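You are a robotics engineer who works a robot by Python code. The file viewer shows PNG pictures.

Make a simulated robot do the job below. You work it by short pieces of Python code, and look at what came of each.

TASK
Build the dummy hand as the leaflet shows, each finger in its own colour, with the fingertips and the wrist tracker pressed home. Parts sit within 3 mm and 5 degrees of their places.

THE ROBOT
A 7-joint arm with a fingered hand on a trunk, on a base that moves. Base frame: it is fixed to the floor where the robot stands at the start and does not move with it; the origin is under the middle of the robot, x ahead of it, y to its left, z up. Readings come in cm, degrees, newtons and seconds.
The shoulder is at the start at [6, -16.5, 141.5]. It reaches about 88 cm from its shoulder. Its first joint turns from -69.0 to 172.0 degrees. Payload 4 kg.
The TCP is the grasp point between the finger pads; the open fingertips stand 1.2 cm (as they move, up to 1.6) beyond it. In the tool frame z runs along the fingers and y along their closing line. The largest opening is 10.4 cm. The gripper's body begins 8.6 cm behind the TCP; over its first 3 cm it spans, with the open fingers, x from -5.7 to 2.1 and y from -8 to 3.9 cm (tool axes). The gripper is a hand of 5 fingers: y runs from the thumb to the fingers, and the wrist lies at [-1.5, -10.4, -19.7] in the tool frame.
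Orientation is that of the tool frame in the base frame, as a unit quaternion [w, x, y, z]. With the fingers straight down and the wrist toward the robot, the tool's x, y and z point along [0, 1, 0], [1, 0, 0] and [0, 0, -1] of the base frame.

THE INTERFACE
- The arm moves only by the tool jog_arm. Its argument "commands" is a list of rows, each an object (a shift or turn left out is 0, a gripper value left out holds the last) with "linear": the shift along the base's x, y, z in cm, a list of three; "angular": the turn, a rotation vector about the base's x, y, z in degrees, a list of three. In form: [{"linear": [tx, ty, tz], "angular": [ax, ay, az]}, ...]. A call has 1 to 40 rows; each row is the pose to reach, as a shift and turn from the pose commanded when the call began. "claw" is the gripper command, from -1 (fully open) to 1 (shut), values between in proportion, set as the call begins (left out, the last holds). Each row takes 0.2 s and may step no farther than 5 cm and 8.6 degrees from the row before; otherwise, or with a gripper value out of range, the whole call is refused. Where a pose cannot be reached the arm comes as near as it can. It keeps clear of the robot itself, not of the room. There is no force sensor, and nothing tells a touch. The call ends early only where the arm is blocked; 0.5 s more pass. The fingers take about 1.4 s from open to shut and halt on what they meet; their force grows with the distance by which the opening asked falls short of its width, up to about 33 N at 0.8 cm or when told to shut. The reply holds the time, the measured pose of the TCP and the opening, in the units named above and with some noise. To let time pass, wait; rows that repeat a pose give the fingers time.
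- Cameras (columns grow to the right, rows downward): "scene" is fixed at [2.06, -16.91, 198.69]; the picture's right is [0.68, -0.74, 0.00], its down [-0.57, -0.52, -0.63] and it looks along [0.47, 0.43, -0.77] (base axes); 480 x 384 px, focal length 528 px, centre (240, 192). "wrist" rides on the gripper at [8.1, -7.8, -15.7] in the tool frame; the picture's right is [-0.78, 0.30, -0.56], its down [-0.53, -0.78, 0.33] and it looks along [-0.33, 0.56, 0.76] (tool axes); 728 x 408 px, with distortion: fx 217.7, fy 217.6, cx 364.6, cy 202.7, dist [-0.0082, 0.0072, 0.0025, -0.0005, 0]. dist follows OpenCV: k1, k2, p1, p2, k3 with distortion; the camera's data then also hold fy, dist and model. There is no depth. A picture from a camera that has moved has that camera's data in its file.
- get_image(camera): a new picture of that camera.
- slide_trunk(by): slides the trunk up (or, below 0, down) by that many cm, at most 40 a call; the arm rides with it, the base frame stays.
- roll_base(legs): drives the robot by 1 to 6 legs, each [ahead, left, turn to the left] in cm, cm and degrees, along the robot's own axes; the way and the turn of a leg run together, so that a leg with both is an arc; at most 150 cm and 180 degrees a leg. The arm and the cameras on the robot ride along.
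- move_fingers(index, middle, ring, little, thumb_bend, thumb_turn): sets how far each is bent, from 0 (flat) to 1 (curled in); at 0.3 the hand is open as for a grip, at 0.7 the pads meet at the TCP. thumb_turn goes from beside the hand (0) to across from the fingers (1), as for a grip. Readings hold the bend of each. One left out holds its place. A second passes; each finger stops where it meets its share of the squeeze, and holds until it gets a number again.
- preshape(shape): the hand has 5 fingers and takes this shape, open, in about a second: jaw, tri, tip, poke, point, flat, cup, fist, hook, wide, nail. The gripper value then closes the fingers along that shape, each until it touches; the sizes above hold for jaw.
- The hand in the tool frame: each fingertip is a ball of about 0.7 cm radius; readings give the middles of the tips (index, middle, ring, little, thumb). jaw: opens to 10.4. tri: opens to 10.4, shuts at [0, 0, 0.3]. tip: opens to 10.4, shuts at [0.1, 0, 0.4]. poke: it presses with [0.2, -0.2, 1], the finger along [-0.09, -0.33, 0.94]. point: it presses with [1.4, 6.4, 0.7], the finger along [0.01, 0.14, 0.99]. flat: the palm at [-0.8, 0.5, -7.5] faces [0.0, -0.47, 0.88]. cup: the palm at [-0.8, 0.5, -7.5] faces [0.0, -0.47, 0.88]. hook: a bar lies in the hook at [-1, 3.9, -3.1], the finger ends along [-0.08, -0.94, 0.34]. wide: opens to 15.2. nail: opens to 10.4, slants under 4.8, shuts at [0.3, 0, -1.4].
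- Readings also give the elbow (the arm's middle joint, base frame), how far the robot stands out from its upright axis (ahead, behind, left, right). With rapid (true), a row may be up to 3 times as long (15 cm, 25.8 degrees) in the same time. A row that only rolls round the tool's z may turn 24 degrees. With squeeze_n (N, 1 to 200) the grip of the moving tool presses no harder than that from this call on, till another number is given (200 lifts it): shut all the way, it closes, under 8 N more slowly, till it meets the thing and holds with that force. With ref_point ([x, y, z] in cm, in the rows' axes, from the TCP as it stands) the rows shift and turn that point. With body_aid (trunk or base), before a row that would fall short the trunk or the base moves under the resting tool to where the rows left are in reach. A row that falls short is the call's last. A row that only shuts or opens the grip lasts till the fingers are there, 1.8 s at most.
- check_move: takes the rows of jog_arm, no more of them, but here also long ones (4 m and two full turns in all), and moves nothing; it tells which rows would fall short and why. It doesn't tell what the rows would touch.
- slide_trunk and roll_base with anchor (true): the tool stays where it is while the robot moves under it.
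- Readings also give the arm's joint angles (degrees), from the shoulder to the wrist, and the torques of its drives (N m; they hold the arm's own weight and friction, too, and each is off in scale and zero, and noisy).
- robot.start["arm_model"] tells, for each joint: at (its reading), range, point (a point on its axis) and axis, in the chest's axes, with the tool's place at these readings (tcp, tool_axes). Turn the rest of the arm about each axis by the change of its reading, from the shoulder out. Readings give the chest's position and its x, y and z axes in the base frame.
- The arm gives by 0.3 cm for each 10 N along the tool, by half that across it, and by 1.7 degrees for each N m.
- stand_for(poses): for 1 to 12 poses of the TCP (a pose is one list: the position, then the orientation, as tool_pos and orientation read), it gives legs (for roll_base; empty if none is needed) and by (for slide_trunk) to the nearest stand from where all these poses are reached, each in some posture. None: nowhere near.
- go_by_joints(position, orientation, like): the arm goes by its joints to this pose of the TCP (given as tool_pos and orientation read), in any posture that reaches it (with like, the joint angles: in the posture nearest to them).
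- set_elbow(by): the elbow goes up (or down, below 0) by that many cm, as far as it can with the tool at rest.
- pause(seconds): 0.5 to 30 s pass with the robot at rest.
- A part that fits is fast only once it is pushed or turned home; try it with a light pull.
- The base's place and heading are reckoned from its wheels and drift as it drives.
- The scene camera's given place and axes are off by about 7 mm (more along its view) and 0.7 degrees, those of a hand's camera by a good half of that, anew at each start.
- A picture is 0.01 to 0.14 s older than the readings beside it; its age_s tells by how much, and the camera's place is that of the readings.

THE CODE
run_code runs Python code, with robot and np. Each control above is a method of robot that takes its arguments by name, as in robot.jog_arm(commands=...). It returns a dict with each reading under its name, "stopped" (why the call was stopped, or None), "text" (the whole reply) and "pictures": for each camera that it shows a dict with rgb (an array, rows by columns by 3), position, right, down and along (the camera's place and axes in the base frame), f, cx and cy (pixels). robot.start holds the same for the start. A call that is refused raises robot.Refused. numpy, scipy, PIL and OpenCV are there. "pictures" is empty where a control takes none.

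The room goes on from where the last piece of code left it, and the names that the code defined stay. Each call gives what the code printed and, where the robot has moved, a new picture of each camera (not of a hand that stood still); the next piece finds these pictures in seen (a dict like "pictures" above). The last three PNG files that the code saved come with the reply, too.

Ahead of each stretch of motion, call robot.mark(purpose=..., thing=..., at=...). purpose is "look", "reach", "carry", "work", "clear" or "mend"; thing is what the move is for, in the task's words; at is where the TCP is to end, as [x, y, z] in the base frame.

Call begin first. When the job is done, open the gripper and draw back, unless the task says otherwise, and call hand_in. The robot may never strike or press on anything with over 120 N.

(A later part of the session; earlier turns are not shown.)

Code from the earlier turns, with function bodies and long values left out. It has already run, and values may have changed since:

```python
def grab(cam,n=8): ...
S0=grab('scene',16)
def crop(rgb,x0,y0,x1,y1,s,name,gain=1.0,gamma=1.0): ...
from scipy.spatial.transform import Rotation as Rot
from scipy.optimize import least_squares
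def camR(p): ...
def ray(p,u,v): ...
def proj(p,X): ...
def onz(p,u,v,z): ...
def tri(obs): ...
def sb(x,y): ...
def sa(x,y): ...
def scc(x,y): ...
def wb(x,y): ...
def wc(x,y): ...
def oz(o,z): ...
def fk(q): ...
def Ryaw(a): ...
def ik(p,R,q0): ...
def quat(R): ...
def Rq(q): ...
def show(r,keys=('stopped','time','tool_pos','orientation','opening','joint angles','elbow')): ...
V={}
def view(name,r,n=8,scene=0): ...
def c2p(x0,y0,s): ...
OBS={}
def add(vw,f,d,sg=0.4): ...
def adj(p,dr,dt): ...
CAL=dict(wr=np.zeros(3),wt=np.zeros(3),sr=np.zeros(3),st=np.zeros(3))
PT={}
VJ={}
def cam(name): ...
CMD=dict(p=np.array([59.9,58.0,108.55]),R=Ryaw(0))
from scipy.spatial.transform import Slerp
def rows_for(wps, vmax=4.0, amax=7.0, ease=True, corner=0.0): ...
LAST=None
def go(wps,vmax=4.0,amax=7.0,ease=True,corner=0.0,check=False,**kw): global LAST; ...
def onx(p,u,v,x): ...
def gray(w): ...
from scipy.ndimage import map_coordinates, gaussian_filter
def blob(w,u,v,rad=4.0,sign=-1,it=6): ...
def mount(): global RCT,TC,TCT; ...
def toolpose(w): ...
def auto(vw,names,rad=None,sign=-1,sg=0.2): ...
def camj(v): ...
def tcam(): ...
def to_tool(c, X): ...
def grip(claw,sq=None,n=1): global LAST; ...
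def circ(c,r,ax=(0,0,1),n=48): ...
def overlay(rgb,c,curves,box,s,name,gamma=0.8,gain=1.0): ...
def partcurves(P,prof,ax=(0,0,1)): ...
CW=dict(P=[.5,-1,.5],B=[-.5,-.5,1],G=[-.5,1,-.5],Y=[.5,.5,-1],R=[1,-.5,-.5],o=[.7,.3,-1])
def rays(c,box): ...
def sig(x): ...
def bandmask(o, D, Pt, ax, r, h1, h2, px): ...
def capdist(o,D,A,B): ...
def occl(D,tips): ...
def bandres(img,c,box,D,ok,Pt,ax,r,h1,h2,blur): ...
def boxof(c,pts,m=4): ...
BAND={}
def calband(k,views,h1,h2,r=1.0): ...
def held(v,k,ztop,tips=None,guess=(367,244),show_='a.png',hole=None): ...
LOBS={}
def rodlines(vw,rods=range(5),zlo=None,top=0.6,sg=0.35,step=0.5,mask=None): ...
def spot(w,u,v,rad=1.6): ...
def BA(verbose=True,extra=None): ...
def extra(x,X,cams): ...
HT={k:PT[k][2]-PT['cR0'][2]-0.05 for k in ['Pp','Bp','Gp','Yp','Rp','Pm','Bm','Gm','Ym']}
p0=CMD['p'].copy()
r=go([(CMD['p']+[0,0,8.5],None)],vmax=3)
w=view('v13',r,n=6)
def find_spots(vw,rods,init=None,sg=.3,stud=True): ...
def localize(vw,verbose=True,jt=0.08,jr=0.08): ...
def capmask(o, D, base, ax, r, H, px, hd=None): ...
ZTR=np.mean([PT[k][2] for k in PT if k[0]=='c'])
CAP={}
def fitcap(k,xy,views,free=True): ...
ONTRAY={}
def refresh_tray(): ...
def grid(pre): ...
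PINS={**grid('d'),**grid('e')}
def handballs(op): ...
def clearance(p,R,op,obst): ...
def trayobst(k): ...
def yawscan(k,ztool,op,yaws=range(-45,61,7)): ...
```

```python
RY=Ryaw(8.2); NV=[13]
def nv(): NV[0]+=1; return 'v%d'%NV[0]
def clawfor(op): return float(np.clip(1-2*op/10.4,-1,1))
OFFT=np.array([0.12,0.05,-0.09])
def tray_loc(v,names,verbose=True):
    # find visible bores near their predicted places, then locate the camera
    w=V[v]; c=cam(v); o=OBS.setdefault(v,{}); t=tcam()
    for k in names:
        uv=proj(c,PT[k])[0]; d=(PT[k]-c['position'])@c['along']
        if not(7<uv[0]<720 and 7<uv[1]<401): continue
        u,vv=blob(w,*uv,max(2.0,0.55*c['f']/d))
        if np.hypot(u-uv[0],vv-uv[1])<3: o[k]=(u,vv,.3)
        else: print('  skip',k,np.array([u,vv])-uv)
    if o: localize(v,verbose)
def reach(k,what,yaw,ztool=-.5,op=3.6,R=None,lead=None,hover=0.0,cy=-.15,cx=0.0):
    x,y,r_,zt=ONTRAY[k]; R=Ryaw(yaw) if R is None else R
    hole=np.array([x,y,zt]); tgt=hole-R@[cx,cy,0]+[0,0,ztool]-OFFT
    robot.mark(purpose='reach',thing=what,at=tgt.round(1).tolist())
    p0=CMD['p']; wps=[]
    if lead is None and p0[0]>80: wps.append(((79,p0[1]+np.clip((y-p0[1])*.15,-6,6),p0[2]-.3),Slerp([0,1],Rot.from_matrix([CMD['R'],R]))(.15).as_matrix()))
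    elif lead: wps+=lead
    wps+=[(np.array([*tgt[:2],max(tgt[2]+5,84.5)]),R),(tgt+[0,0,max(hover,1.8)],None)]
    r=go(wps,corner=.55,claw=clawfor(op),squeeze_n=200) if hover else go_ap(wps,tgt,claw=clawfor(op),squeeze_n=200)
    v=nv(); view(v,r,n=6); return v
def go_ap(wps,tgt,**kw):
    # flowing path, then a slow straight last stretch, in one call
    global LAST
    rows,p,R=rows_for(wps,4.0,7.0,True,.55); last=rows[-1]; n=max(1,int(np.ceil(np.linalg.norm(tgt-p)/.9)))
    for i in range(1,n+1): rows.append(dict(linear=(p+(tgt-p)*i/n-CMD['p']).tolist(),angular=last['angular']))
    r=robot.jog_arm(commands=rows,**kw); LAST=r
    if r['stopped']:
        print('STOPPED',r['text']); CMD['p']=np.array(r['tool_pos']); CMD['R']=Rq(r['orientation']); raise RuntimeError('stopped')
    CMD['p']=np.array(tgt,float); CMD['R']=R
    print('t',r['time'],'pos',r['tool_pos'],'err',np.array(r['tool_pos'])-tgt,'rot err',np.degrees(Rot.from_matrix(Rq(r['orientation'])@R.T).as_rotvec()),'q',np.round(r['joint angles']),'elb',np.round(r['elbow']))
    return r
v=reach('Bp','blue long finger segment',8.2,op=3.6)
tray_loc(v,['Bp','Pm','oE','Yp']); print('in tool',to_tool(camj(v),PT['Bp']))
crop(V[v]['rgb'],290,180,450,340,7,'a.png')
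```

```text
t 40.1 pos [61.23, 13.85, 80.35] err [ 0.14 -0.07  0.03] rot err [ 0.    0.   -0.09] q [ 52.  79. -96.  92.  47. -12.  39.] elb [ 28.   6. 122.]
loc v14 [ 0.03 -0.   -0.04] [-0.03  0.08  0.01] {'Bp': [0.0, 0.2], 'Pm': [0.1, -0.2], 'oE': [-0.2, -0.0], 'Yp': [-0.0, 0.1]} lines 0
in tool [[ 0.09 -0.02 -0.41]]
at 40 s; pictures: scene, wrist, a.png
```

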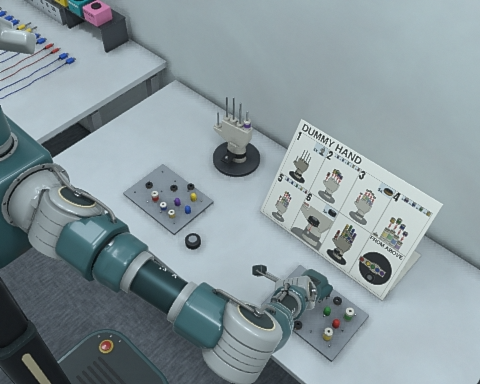

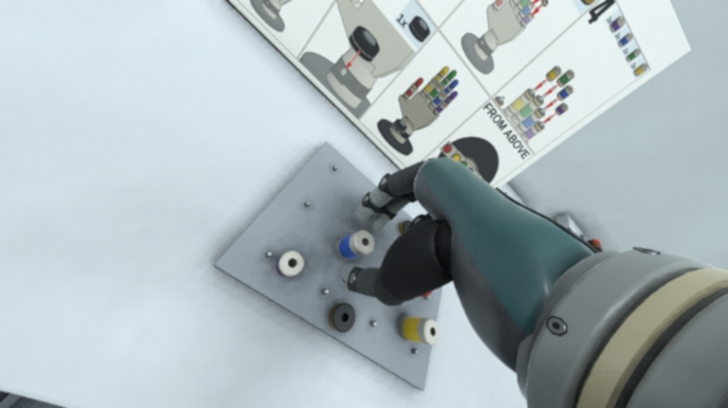

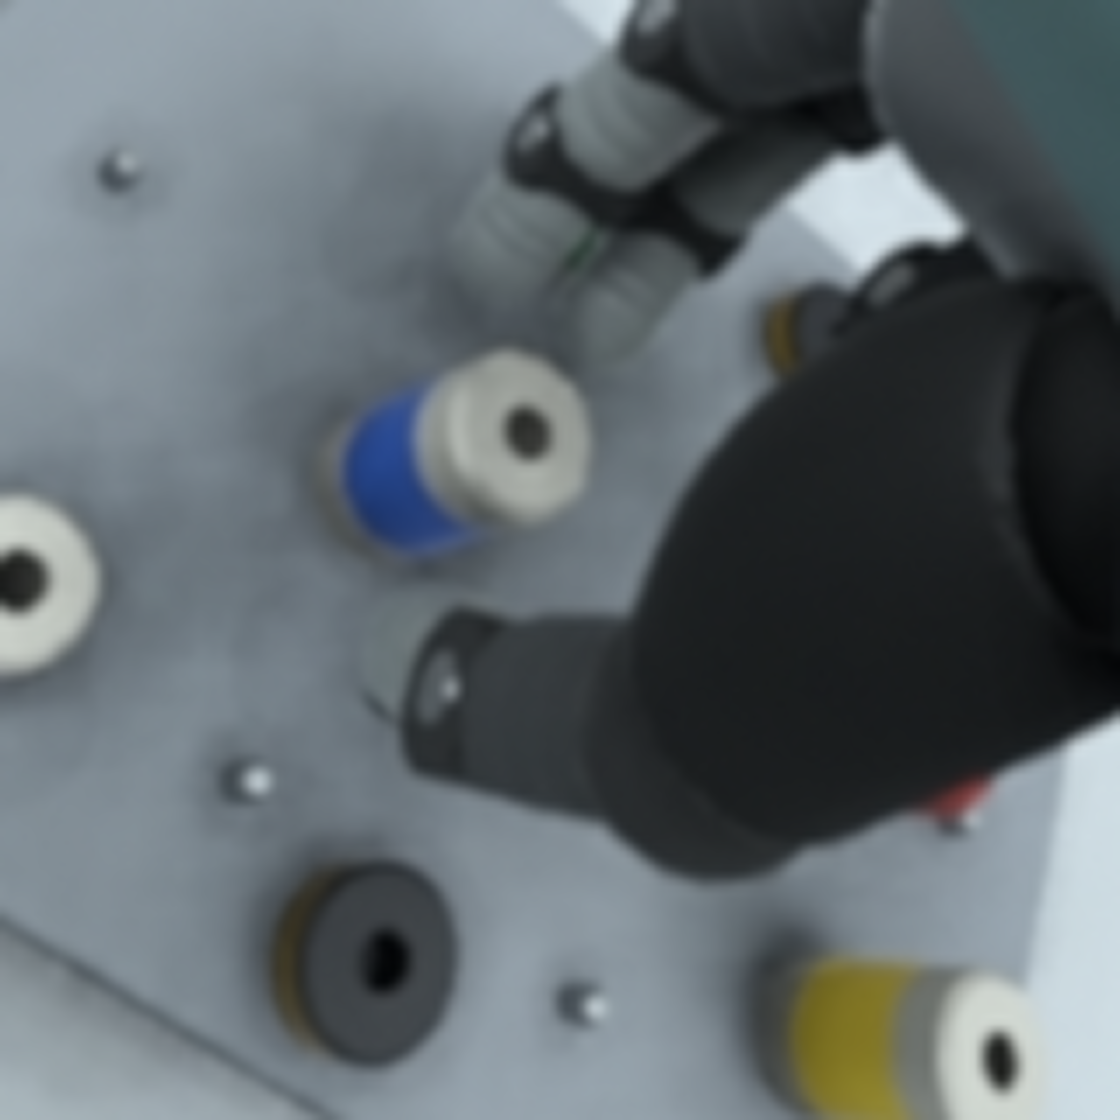

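```python
HOLD={}
def take(k,v,sq=10,n=3,cal=True):
    if k in PT: HOLD['z']=to_tool(camj(v),PT[k])[0,2]; HOLD['pre']=to_tool(camj(v),PT[k])[0]
    HOLD['k']=k; HOLD['R']=CMD['R'].copy()
    if cal and k[0]!='o' and k in PT:
        b=BAND.get(k,[1.0,.85,HT[k]-1.0]); calband(k,[v],b[1],b[2],b[0])
    r=grip(1,sq,n); del ONTRAY[k]
    v2=nv(); view(v2,r,n=6); return v2
def fcenter(tips):
    P_=np.array([tips[i][:2] for i in(0,1,4)]); s=least_squares(lambda x:np.linalg.norm(P_-x[:2],axis=1)-x[2],[0,0,1.5]); return s.x
OFFS=np.array([0.12,0.03,-0.08])
def carry(i,what,bot,gap=1.3,R=None,zvia=1.0,seat=None):
    R=RY if R is None else R
    tip=PT['t%d'%i]+[0,0,.1]; tgt=tip+[0,0,gap]-R@np.array(bot)-OFFS
    robot.mark(purpose='carry',thing=what,at=[round(tgt[0],1),round(tgt[1],1),round(seat or tgt[2]-4,1)])
    p0=CMD['p'].copy(); via=np.array([79.5,tgt[1]+np.clip((p0[1]-tgt[1])*.15,-6,6)-1,tgt[2]+zvia-.5])
    Rv=Slerp([0,1],Rot.from_matrix([CMD['R'],R]))(.9).as_matrix()
    r=go([(p0+[0,0,5.5],None),(via,Rv),(tgt+[-1.5,0,zvia*.5],R),(tgt,R)],corner=.5)
    v=nv(); view(v,r,n=8); print('tips',[r['fingertips'][j] for j in(0,1,4)],fcenter(r['fingertips'])); return v
def standloc(v,rods,zlo=None,lines=None,verbose=True,stud=True):
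    find_spots(v,rods,stud=stud); localize(v,False); rodlines(v,rods=lines if lines is not None else rods,zlo=zlo,step=.5); localize(v,verbose)
def rod_in_tool(v,i): return to_tool(camj(v),PT['t%d'%i]+[0,0,.1])[0]
def standpic(v,name='a.png',box=(215,165,405,305),s=6,extra_=[]):
    overlay(V[v]['rgb'],camj(v),[(np.array([PT['t%d'%i],PT['b%d'%i]]),'red') for i in range(5)]+extra_,box,s,name,gamma=1.0)
HT={k:PT[k][2]-ZTR-0.05 for k in ['Pp','Bp','Gp','Yp','Rp','Pm','Bm','Gm','Ym']}
v2=take('Bp',v); print(fcenter(LAST['fingertips'])); top,ax,bot=held(v2,'Bp',HOLD['z'],show_=None)
v=carry(3,'blue long segment onto the ring finger rod',(bot+top+[0,0,HT['Bp']])/2,seat=96)
top,ax,bot=held(v,'Bp',HOLD['z'],show_='b.png'); standloc(v,[0,1,2],lines=[0,1,2,3]); print('rod',rod_in_tool(v,3)); standpic(v)
```

```text
Bp ['v14'] [1.04 0.93 2.66 1.53] rms 5.312788298614864
t 42.1 None open 1.26 tips [[0.91, 1.35, 0.46], [-0.88, 1.31, 0.32], [0.01, -1.43, 0.3]] [61.24, 13.84, 80.33]
[0.04 0.1  1.53]
v15 hole px [365.47 237.89] top [ 0.15  0.3  -0.41] tilt deg [-1.3  -3.26] bottom [0.06 0.08 3.42] rms 5.3
t 46.2 pos [86.84, 59.93, 104.64] err [ 0.07 -0.11 -0.05] rot err [ 0.    0.   -0.09] q [ 84.  13. -85.  65.  56. -64.  50.] elb [ 55.  33. 125.]
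tips [[0.91, 1.35, 0.46], [-0.87, 1.22, 0.31], [0.16, -1.44, 0.3]] [0.11 0.07 1.51]
v16 hole px [365.09 238.02] top [ 0.18  0.27 -0.41] tilt deg [-1.57 -2.16] bottom [0.07 0.12 3.43] rms 4.8
loc v16 [-0. -0.  0.] [ 0.03 -0.04 -0.02] {'h0': [-0.1, 0.1], 'h1': [-0.0, -0.2], 'h2': [-0.0, -0.4], 'stud': [-0.1, -0.2]} lines 8
rod [0.21 0.23 4.77]
at 46 s; pictures: scene, wrist, b.png, a.png
```

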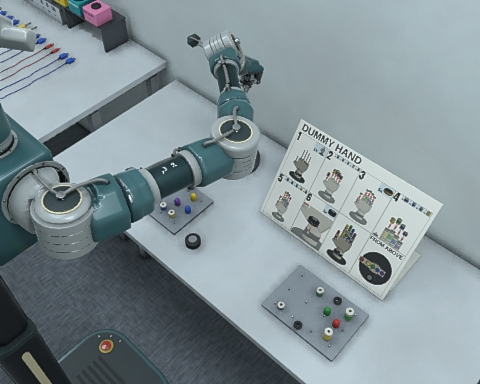

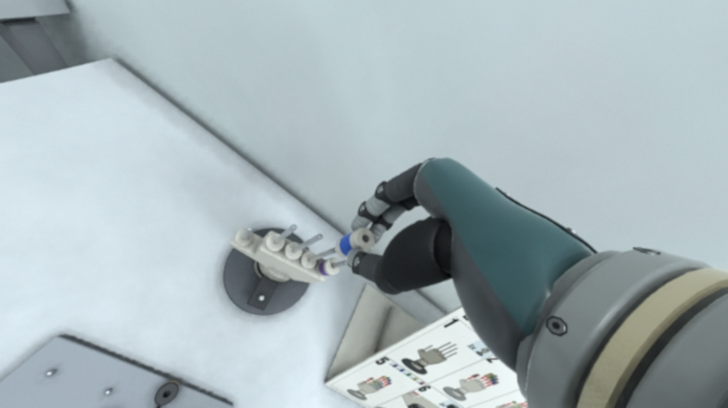

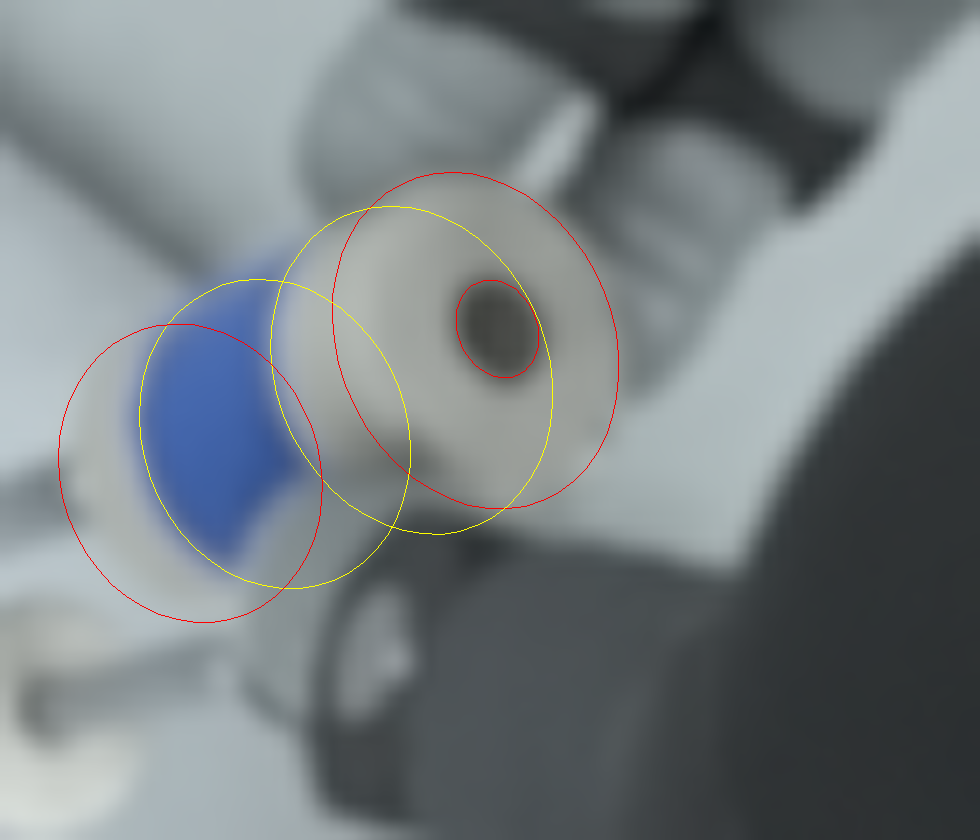

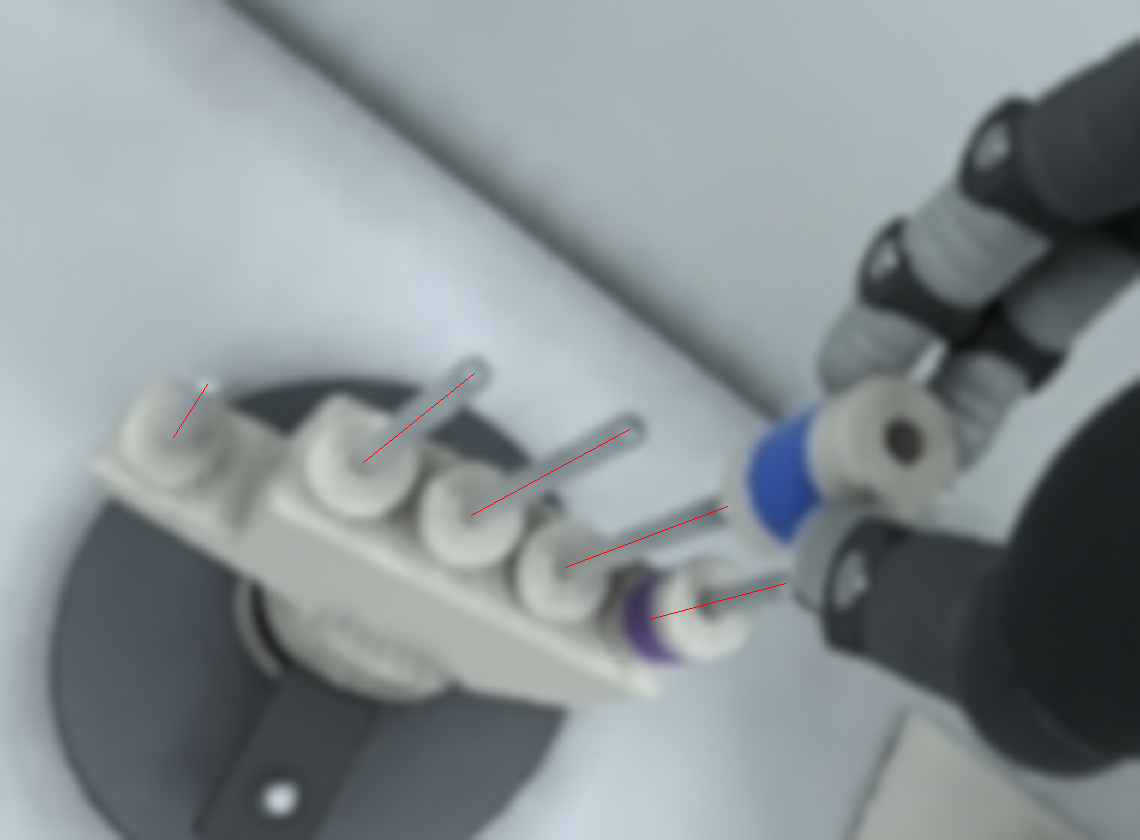

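```python
def thread(v,i,aim,zbot,depth=1.0,hole0=None,R=None,tol=1.6):
    # aim: the bore's lower mouth in the tool frame
    R=CMD['R']; rod=rod_in_tool(v,i); d=R@(rod-np.array([aim[0],aim[1],zbot])); gap=-d[2]
    p0=CMD['p']+[d[0],d[1],0]; print('corr',d)
    r=go([(p0-[0,0,max(gap-.6,.1)],None),(p0-[0,0,gap+depth],None)],vmax=0.55,ease=False)
    v2=nv(); w=view(v2,r,n=5); ok=True
    if hole0 is not None:
        h=np.array(blob(w,*hole0,5)); print('hole shift',h-hole0); ok=np.linalg.norm(h-hole0)<tol
    print('tips',[r['fingertips'][j] for j in(0,1,4)],r['joint torques'])
    return v2,ok
def lower_release(dz,what,zup=103.7,op=3.6,dxy=(0,0)):
    r=go([(CMD['p']+[dxy[0],dxy[1],-dz],None)],vmax=1.3); print('tips',[r['fingertips'][j] for j in(0,1,4)])
    v1=nv(); view(v1,r,n=3)
    robot.mark(purpose='clear',thing=what,at=[round(CMD['p'][0],1),round(CMD['p'][1],1),zup])
    grip(clawfor(op),200)
    r=go([(np.array([*CMD['p'][:2],zup]),None)],vmax=3); v2=nv(); view(v2,r,n=6)
    return v1,v2
h0=np.array(blob(V[v],365,238,5))
vv,ok=thread(v,3,.75*bot+.25*top,bot[2],hole0=h0)
crop(V[vv]['rgb'],270,180,420,300,6,'a.png')
if ok:
    v1,v2=lower_release(PT['t3'][2]+.1-1.0-(PT['b3'][2]+.3),'blue long segment')
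    crop(V[v1]['rgb'],270,180,420,300,6,'b.png'); crop(V[v2]['rgb'],220,190,400,320,6,'c.png')
```

```text
corr [ 0.06  0.12 -1.34]
t 47.5 pos [86.88, 60.1, 102.33] err [ 0.06 -0.06 -0.02] rot err [ 0.09 -0.08 -0.09] q [ 82.  13. -86.  64.  54. -63.  51.] elb [ 55.  33. 123.]
hole shift [0.05 0.04]
tips [[0.91, 1.35, 0.46], [-0.87, 1.22, 0.31], [0.04, -1.41, 0.33]] [29.63, 0.3, 7.0, -0.07, -0.28, 0.44, 0.11]
t 49.3 pos [86.85, 60.02, 95.9] err [ 0.03 -0.14 -0.05] rot err [-0.08 -0.09 -0.09] q [ 77.  11. -88.  60.  50. -56.  52.] elb [ 54.  35. 120.]
tips [[0.88, 1.33, 0.42], [-0.87, 1.22, 0.31], [0.04, -1.41, 0.33]]
t 51.0 None open 3.52 tips [[0.82, 2.46, 0.34], [-0.87, 2.51, 0.4], [-0.15, -2.56, 0.32]] [86.93, 60.16, 95.93]
t 52.5 pos [86.86, 60.27, 103.67] err [ 0.04  0.11 -0.03] rot err [ 0.    0.   -0.09] q [ 83.  13. -86.  64.  55. -63.  50.] elb [ 55.  34. 124.]
at 53 s; pictures: scene, wrist, a.png, b.png, c.png
```

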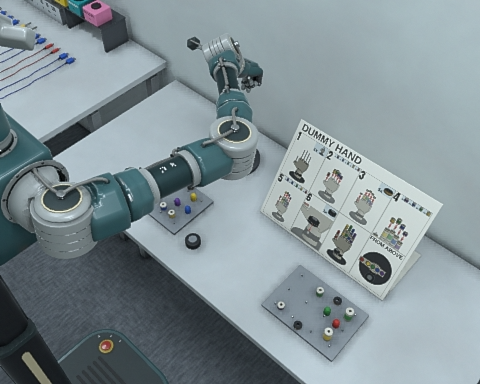

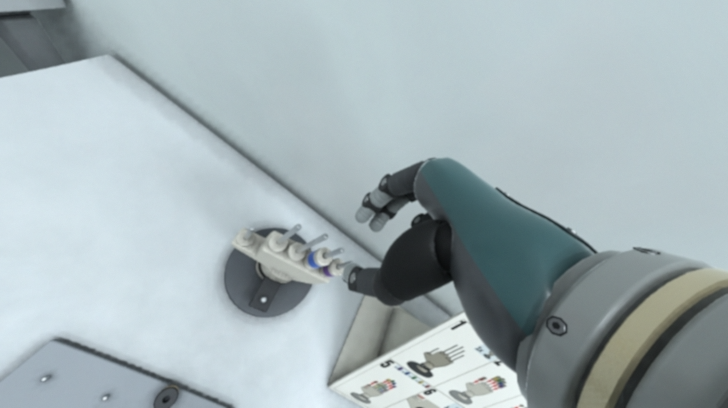

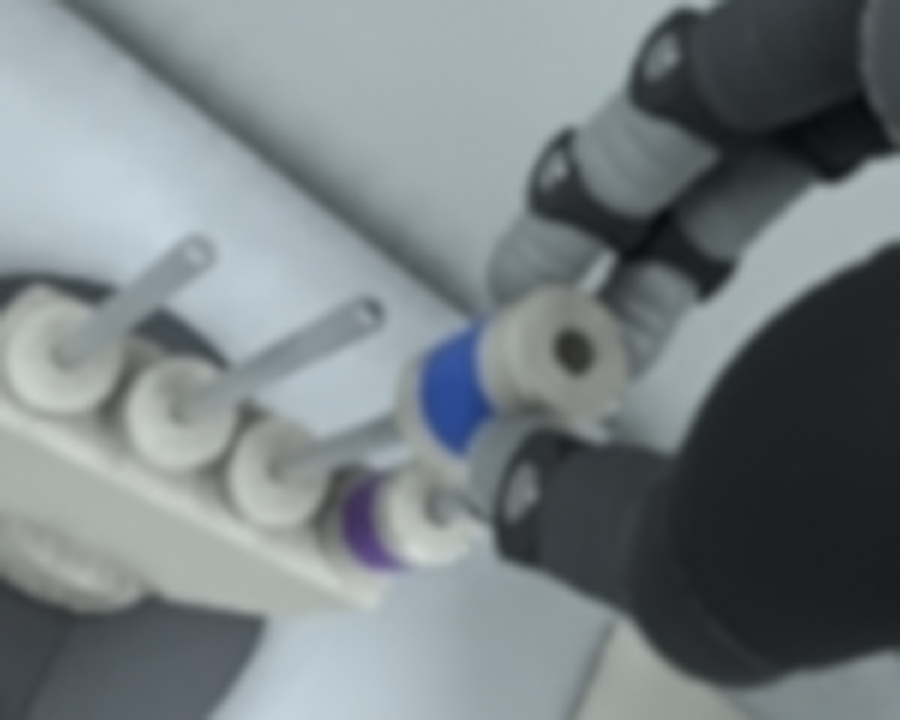

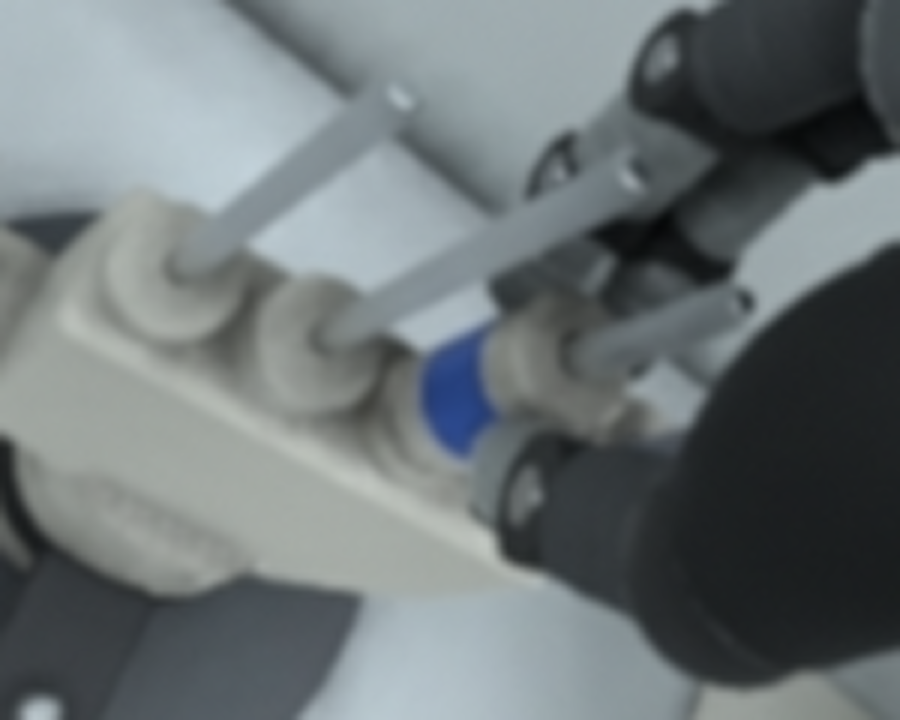

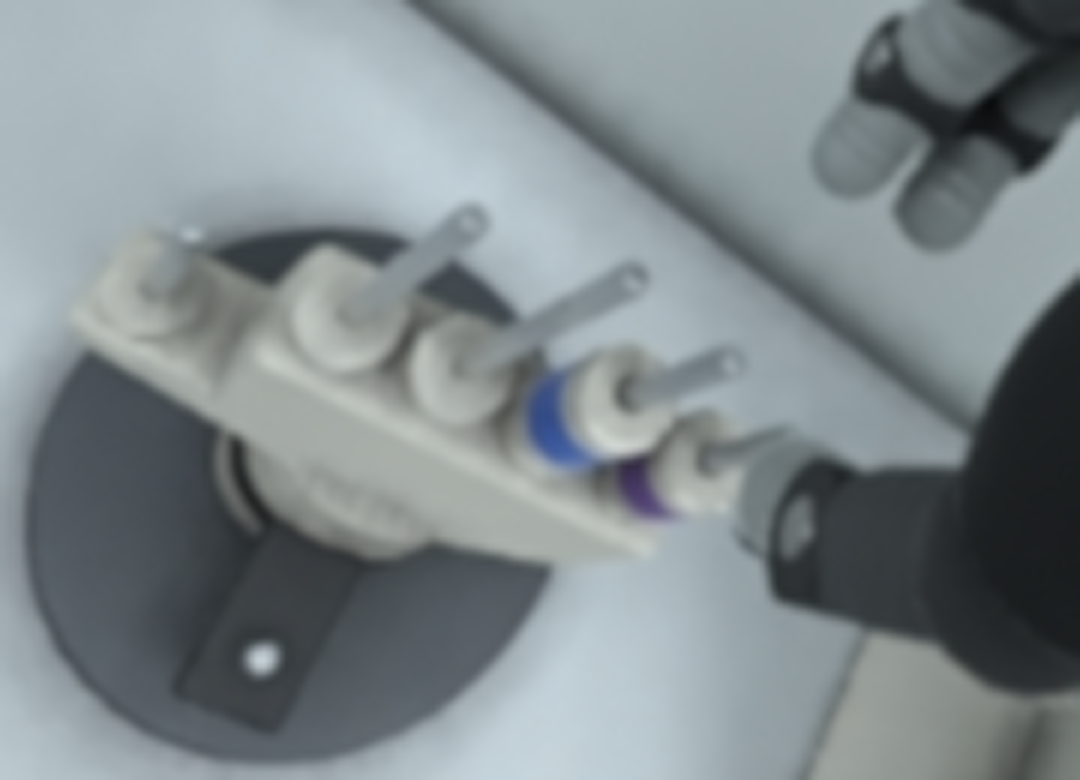

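```python
yawscan('Gp',-.4,3.4,[8,15,20,25,30]); yawscan('Yp',-.3,3.2,[-60,-50,-40,-30,-20,-10,0,8,15,20,30,40,50,60,70])
go([((79,54,103.4),RY),((66,3.5,86),Ryaw(25)),((66,3.5,80.6),None)],check=True)
v=reach('Gp','green long finger segment',25,ztool=-.4,op=3.4,cy=-.1)
tray_loc(v,['Gp','Yp']); print('in tool',to_tool(camj(v),PT['Gp']))
crop(V[v]['rgb'],250,170,450,370,6,'a.png')
```

```text
Gp [(8, 0.47, 'Rt'), (15, 0.68, 'Rt'), (20, 0.85, 'Rt'), (25, 1.03, 'Rt'), (30, 1.22, 'Rt')]
Yp [(-60, 1.41, 'Rt'), (-50, 0.98, 'Rt'), (-40, 0.58, 'Rt'), (-30, 0.27, 'Rt'), (-20, 0.09, 'Rt'), (-10, 0.09, 'Rt'), (0, 0.25, 'Rt'), (8, 0.29, 'Rt'), (15, 0.15, 'Rt'), (20, 0.09, 'Rt'), (30, 0.1, 'Rt'), (40, 0.28, 'Rt'), (50, 0.59, 'Rt'), (60, 0.99, 'Rt'), (70, 1.42, 'Rt')]
every row is in reach
fingertips at the last pose, as now bent (base frame): [[68.0, 5.3, 80.1], [68.7, 3.8, 80.1], [66.5, 0.9, 86.0], [66.8, -0.2, 86.6], [63.8, 2.3, 80.2]]
t 57.3 pos [66.12, 3.43, 80.68] err [ 0.05 -0.14 -0.03] rot err [ 0.1  -0.06 -0.25] q [ 45.  69. -79.  54. 141. -35. -75.] elb [ 32.   8. 118.]
loc v20 [ 0.04 -0.02 -0.02] [ 0.03  0.07 -0.01] {'Gp': [0.2, 0.3], 'Yp': [-0.1, -0.2]} lines 0
in tool [[ 0.13  0.1  -0.47]]
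at 57 s; pictures: scene, wrist, a.png
```

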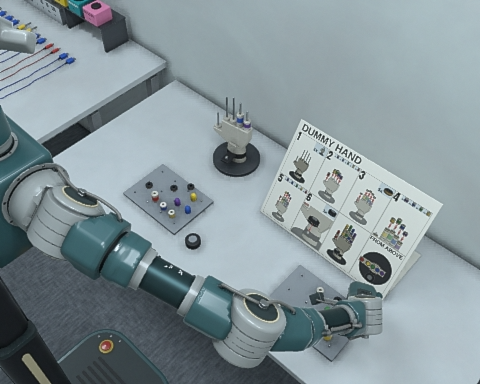

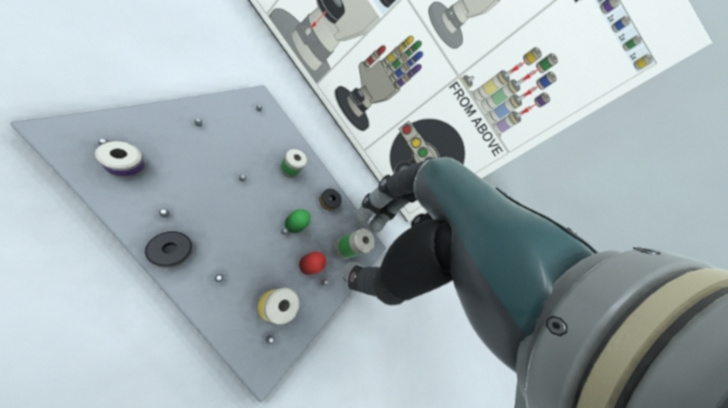

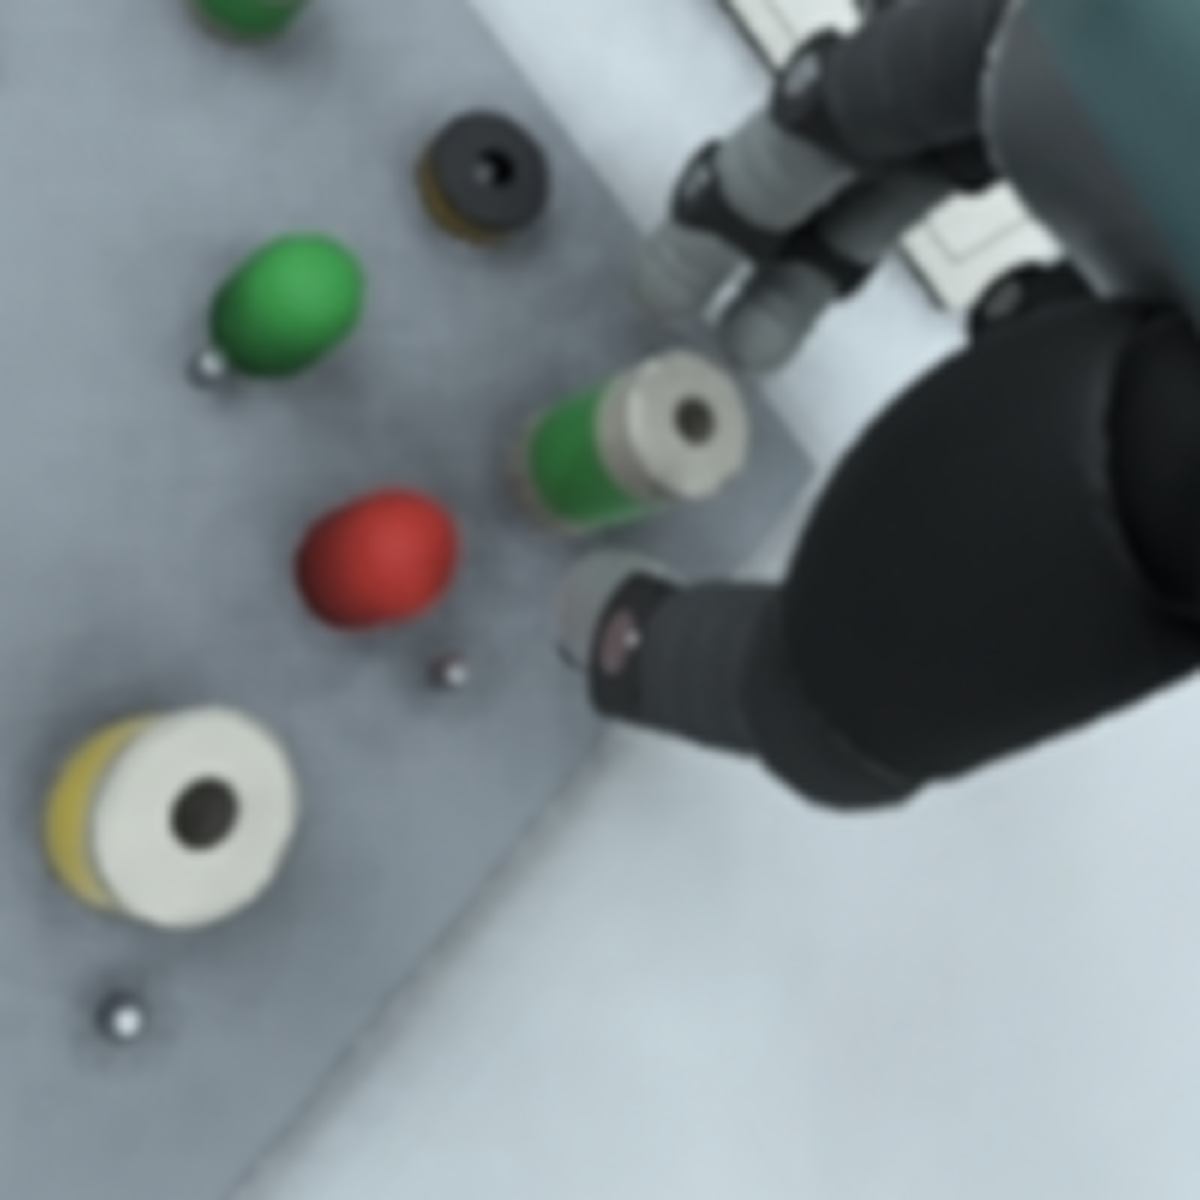

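```python
tray_loc(v,['Gm','Pm','oE']); print('in tool',to_tool(camj(v),PT['Gp']))
v2=take('Gp',v); print(fcenter(LAST['fingertips'])); top,ax,bot=held(v2,'Gp',HOLD['z'],guess=(365,240),show_=None)
v=carry(2,'green long segment onto the middle finger rod',(bot+top+[0,0,HT['Gp']])/2,seat=97.3)
top,ax,bot=held(v,'Gp',HOLD['z'],guess=(365,240),show_='b.png'); standloc(v,[0,1],lines=[0,1,2]); print('rod',rod_in_tool(v,2)); standpic(v)
```

```text
skip oE [-2.01 -2.56]
loc v20 [ 0.04 -0.01 -0.06] [ 0.05  0.06 -0.05] {'Gp': [0.1, 0.5], 'Yp': [-0.0, -0.2], 'Gm': [0.1, 0.2], 'Pm': [-0.1, -0.2]} lines 0
in tool [[ 0.12  0.11 -0.43]]
Gp ['v20'] [0.98 1.1  3.   1.4 ] rms 1.596533831412409
t 59.0 None open 0.81 tips [[1.05, 1.21, 0.55], [-0.75, 1.11, 0.39], [-0.1, -1.54, 0.25]] [66.12, 3.41, 80.71]
[ 0.22 -0.06  1.52]
v21 hole px [364.77 240.7 ] top [ 0.14  0.02 -0.43] tilt deg [-1.07 -1.33] bottom [ 0.06 -0.07  3.69] rms 1.5
t 63.4 pos [86.65, 62.48, 105.69] err [ 0.04  0.03 -0.15] rot err [-0.25  0.06  0.08] q [ 86.  10. -87.  63.  57. -65.  51.] elb [ 55.  35. 126.]
tips [[0.86, 1.18, 0.56], [-0.89, 1.09, 0.33], [-0.04, -1.37, 0.33]] [0.04 0.04 1.41]
v22 hole px [365.4 240.4] top [ 0.09  0.08 -0.43] tilt deg [-2.57 -1.43] bottom [-0.09 -0.02  3.69] rms 0.9
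loc v22 [-0.02  0.   -0.  ] [ 0.06 -0.06 -0.02] {'h0': [-0.3, 0.2], 'h1': [0.3, -0.4], 'stud': [-0.1, -0.1]} lines 1
rod [0.11 0.02 4.95]
at 63 s; pictures: scene, wrist, b.png, a.png
```

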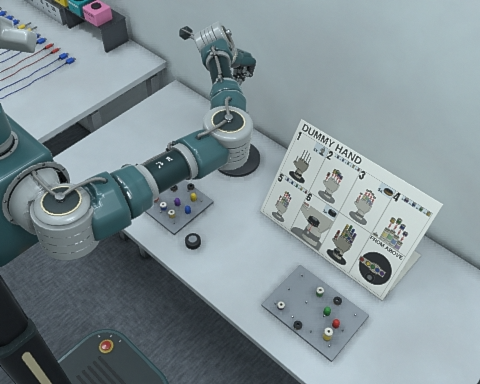

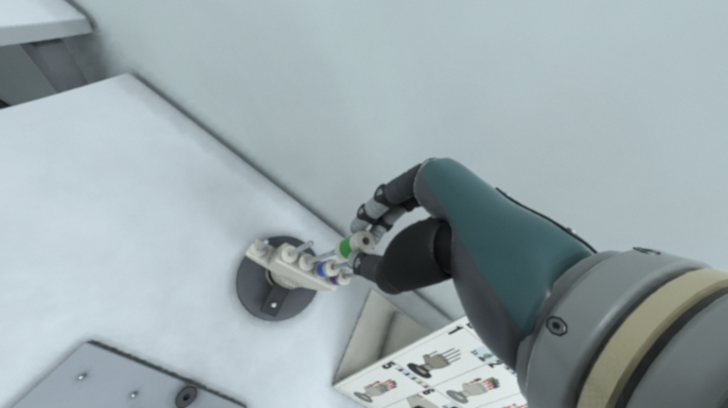

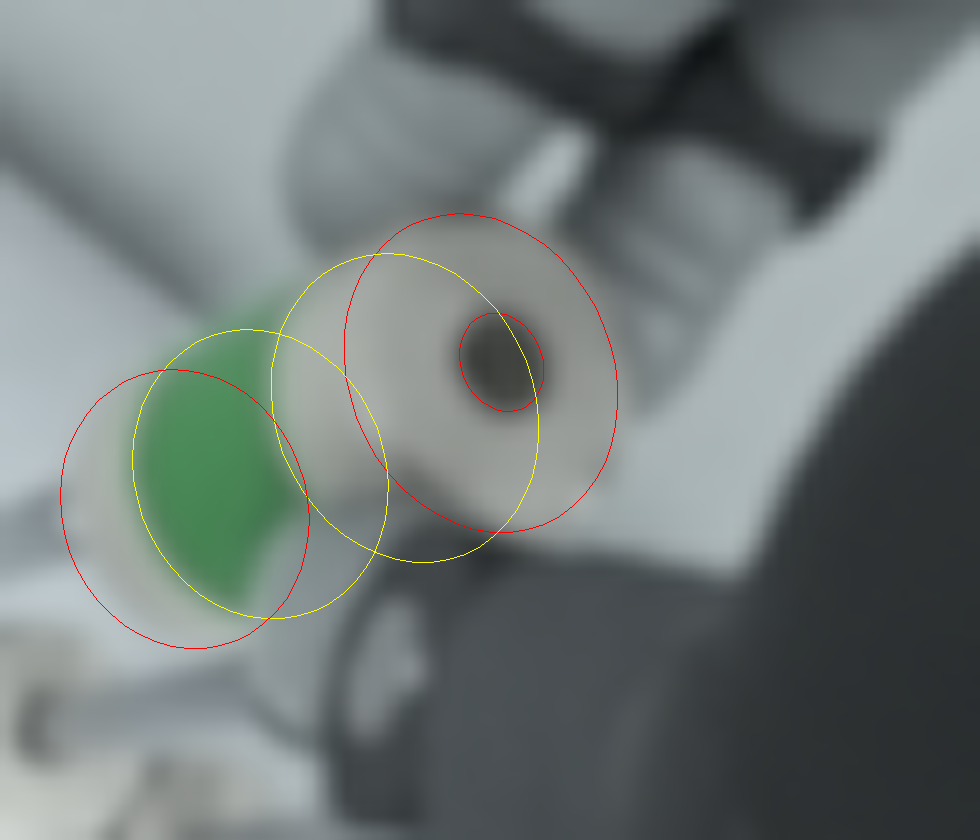

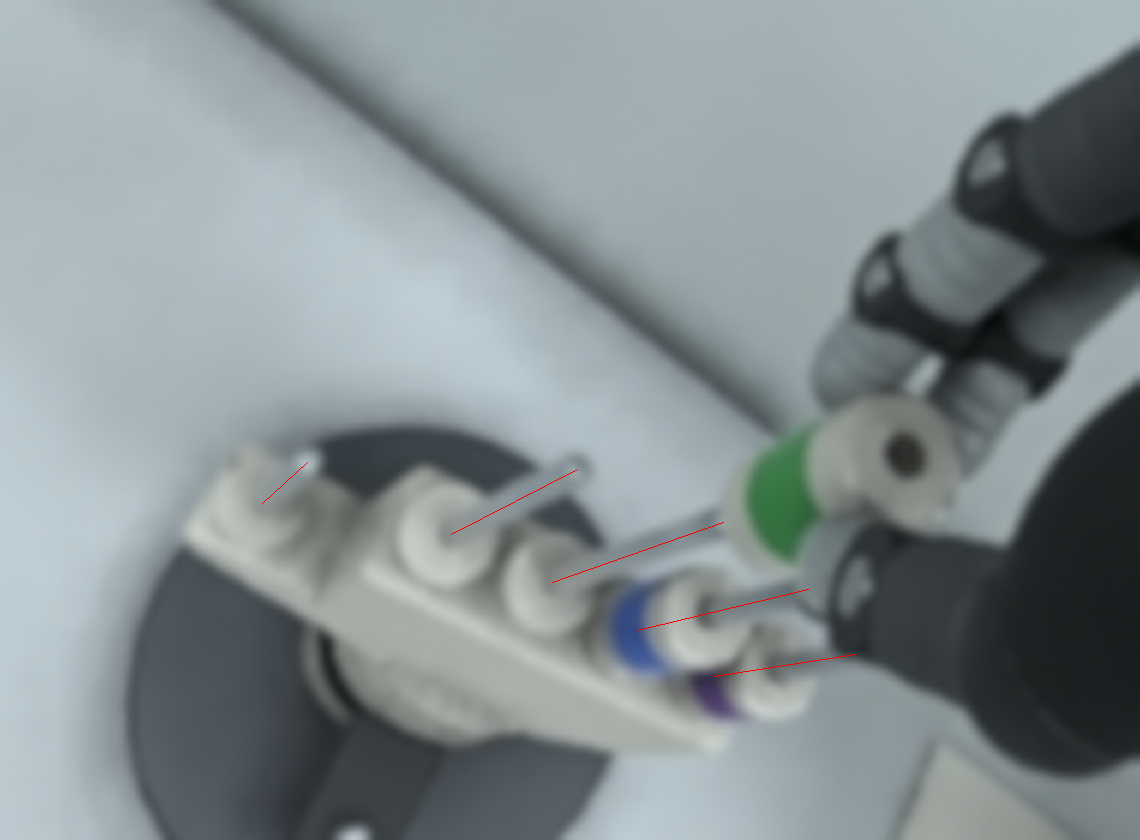

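```python
h0=np.array(blob(V[v],365,240,5))
vv,ok=thread(v,2,(0.0,-0.01),bot[2],hole0=h0)
crop(V[vv]['rgb'],270,180,420,300,6,'a.png')
if ok:
    v1,v2=lower_release(CMD['p'][2]-97.45,'green long segment',op=3.2)
    crop(V[v1]['rgb'],270,180,420,300,6,'b.png'); crop(V[v2]['rgb'],220,190,400,320,6,'c.png')
```

```text
corr [ 0.02  0.11 -1.26]
t 64.8 pos [86.67, 62.49, 103.47] err [ 0.05 -0.07 -0.11] rot err [-0.16 -0.01  0.08] q [ 84.  10. -87.  62.  55. -64.  52.] elb [ 55.  35. 124.]
hole shift [-0.29  0.2 ]
tips [[0.86, 1.18, 0.56], [-0.89, 1.09, 0.33], [0.0, -1.48, 0.28]] [31.36, 0.23, 7.18, -0.09, -0.44, 0.36, 0.1]
t 66.4 pos [86.72, 62.48, 97.43] err [ 0.1  -0.08 -0.02] rot err [-0.16 -0.01  0.08] q [ 79.   9. -90.  59.  52. -58.  53.] elb [ 55.  36. 122.]
tips [[0.86, 1.18, 0.56], [-0.85, 1.1, 0.4], [0.0, -1.48, 0.28]]
t 68.1 None open 3.28 tips [[0.96, 2.43, 0.44], [-0.92, 2.33, 0.4], [-0.16, -2.54, 0.3]] [86.72, 62.45, 97.4]
t 69.4 pos [86.74, 62.48, 103.72] err [ 0.12 -0.08  0.02] rot err [-0.15 -0.17  0.08] q [ 84.  10. -87.  62.  55. -64.  52.] elb [ 55.  35. 125.]
at 69 s; pictures: scene, wrist, a.png, b.png, c.png
```

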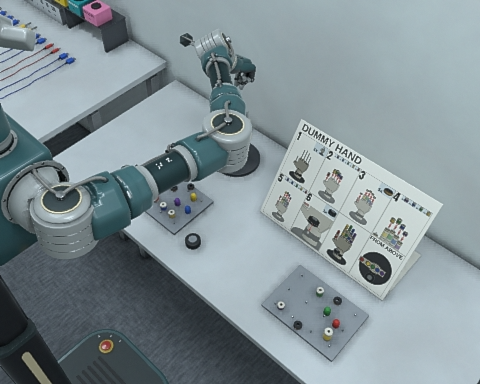

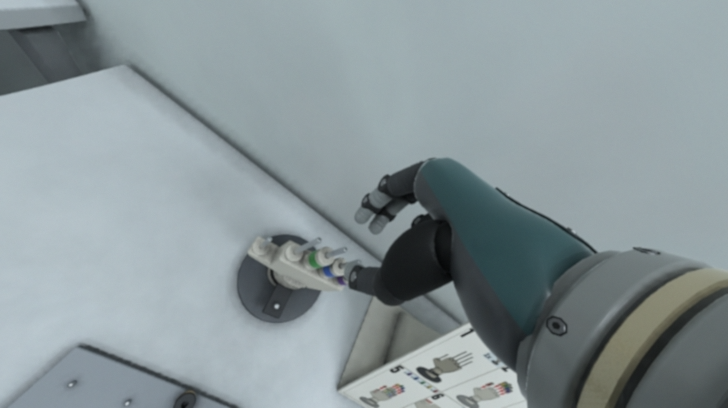

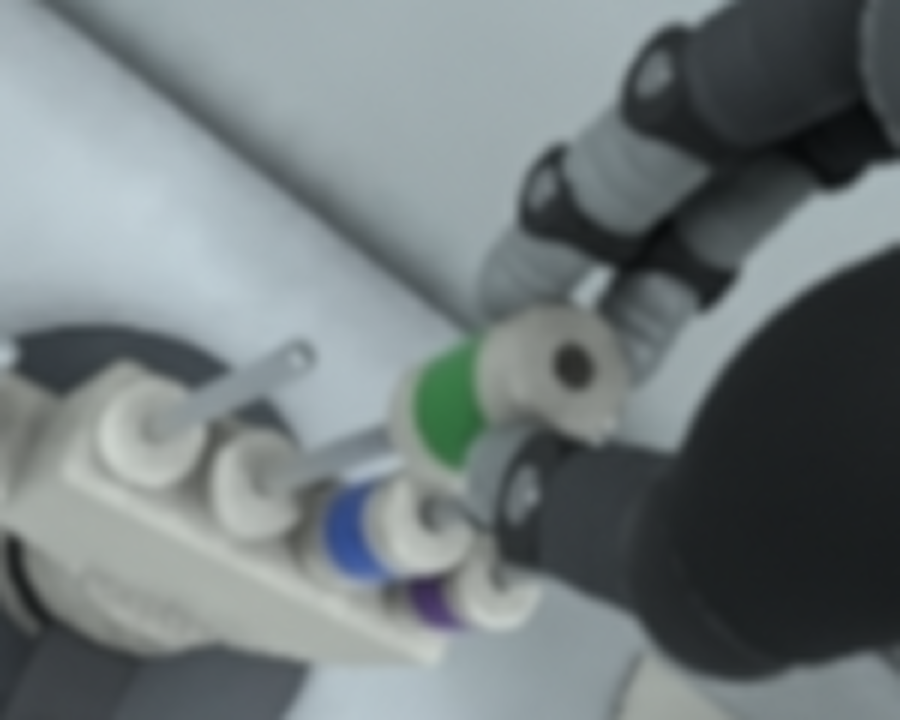

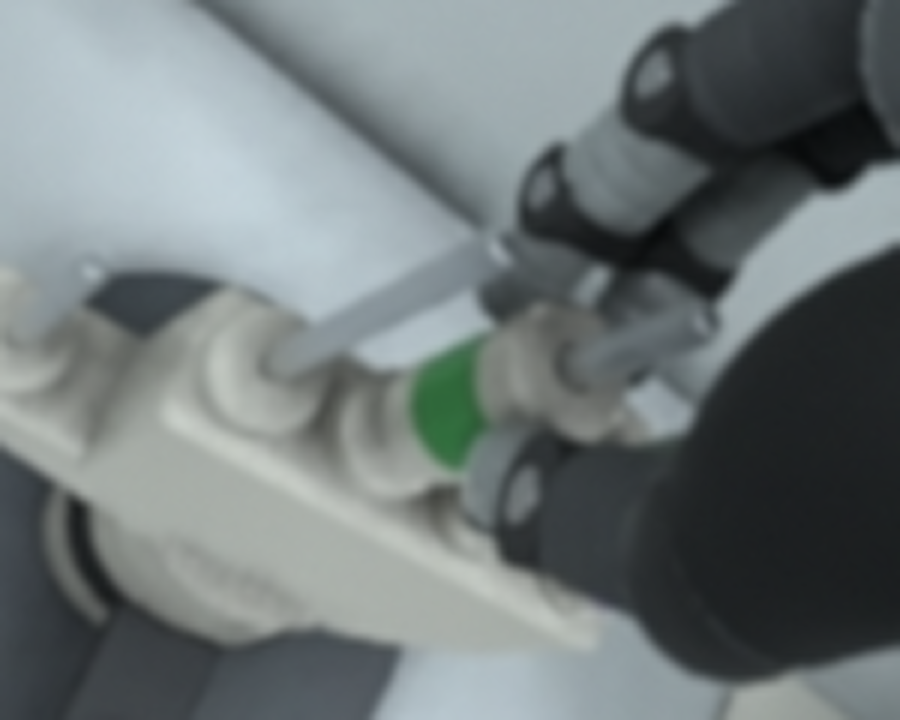

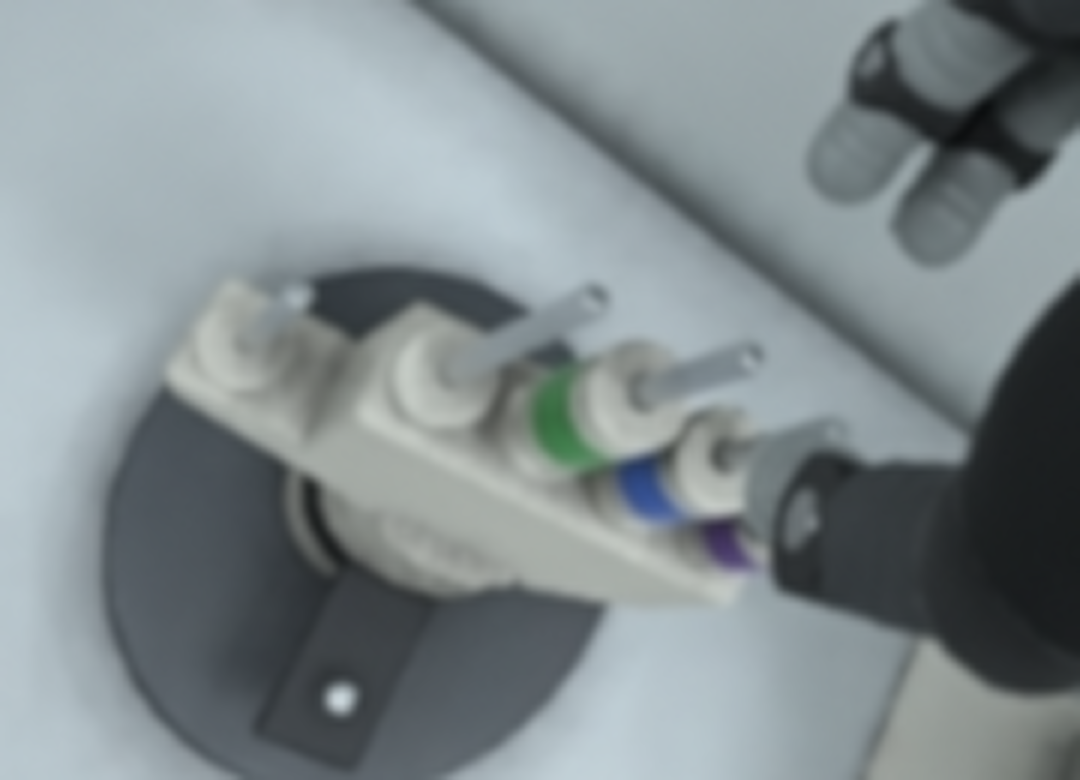

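```python
import time
t0=time.time(); sd=BA(extra=extra,verbose=False); print(time.time()-t0,np.degrees(CAL['wr']),CAL['wt']); refresh_tray()
ZTR=np.mean([PT[k][2] for k in PT if k[0]=='c']); print(ZTR,{k:PT[k].round(2).tolist() for k in ['Yp','Pm','Gm','oE','t1','t2']})
def seatcheck(v,k,i,guess):
    c=camj(v); r,h1,h2,bl=BAND[k]; P0=np.array([*PT['t%d'%i][:2],guess])
    box=boxof(c,np.r_[circ(P0-[0,0,h1-.5],r),circ(P0-[0,0,h2+.5],r)],3); D=rays(c,box); img=(V[v]['rgb']@np.array(CW[k[0]]))[box[1]:box[3],box[0]:box[2]]
    zs=np.arange(-1.5,1.51,.05); e=[np.mean(bandres(img,c,box,D,np.ones(img.shape,bool),P0+[0,0,z],np.array([0,0,-1.]),r,h1,h2,bl)[0]**2) for z in zs]
    return round(float(guess+zs[np.argmin(e)]),2)
standloc(v2,[0,1,2],lines=[1,2])
for k,i in(('Gp',2),('Bp',3)): g=PT['b%d'%i][2]+HT[k]; print(k,g,seatcheck(v2,k,i,g))
g=PT['b4'][2]+HT['Pp']; print(g,seatcheck('v13','Pp',4,g))
go([((79,56,103.4),RY),((58.4,4.2,86),Ryaw(-47)),((58.4,4.2,80.2),None)],check=True)
v=reach('Yp','yellow long finger segment',-47,ztool=-.35,op=3.2,cy=-.1)
tray_loc(v,['Yp']); print('in tool',to_tool(camj(v),PT['Yp']))
crop(V[v]['rgb'],250,140,450,340,6,'a.png')
```

```text
12.134536266326904 [-0.18 -0.29  0.07] [-0.11  0.13  0.41]
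76.88867396705368 {'Yp': [58.46, 4.31, 80.71], 'Pm': [56.9, 17.62, 78.68], 'Gm': [66.51, 12.86, 79.47], 'oE': [55.98, 11.33, 78.01], 't1': [86.31, 64.95, 99.52], 't2': [86.66, 62.58, 100.69]}
loc v25 [ 0.01 -0.01  0.01] [ 0.07  0.02 -0.01] {'h0': [-0.2, 0.1], 'h1': [0.2, -0.1], 'h2': [-0.0, -0.1], 'stud': [0.0, -0.0]} lines 1
Gp 96.6837977647186 96.78
Bp 96.05932630746784 96.06
94.94725229845106 94.9
every row is in reach
fingertips at the last pose, as now bent (base frame): [[60.8, 3.1, 79.7], [59.4, 1.9, 79.7], [56.1, 3.1, 85.6], [55.2, 2.3, 86.3], [56.8, 6.0, 79.8]]
t 74.9 pos [58.6, 4.29, 80.37] err [ 0.19  0.11 -0.08] rot err [-0.02 -0.26  0.07] q [  57.   80. -103.   93.   24.  -42.  108.] elb [ 29.   6. 124.]
loc v26 [ 0.02  0.01 -0.  ] [-0.02  0.06 -0.01] {'Yp': [-0.0, 0.1]} lines 0
in tool [[-0.01 -0.08 -0.31]]
at 75 s; pictures: scene, wrist, a.png
```

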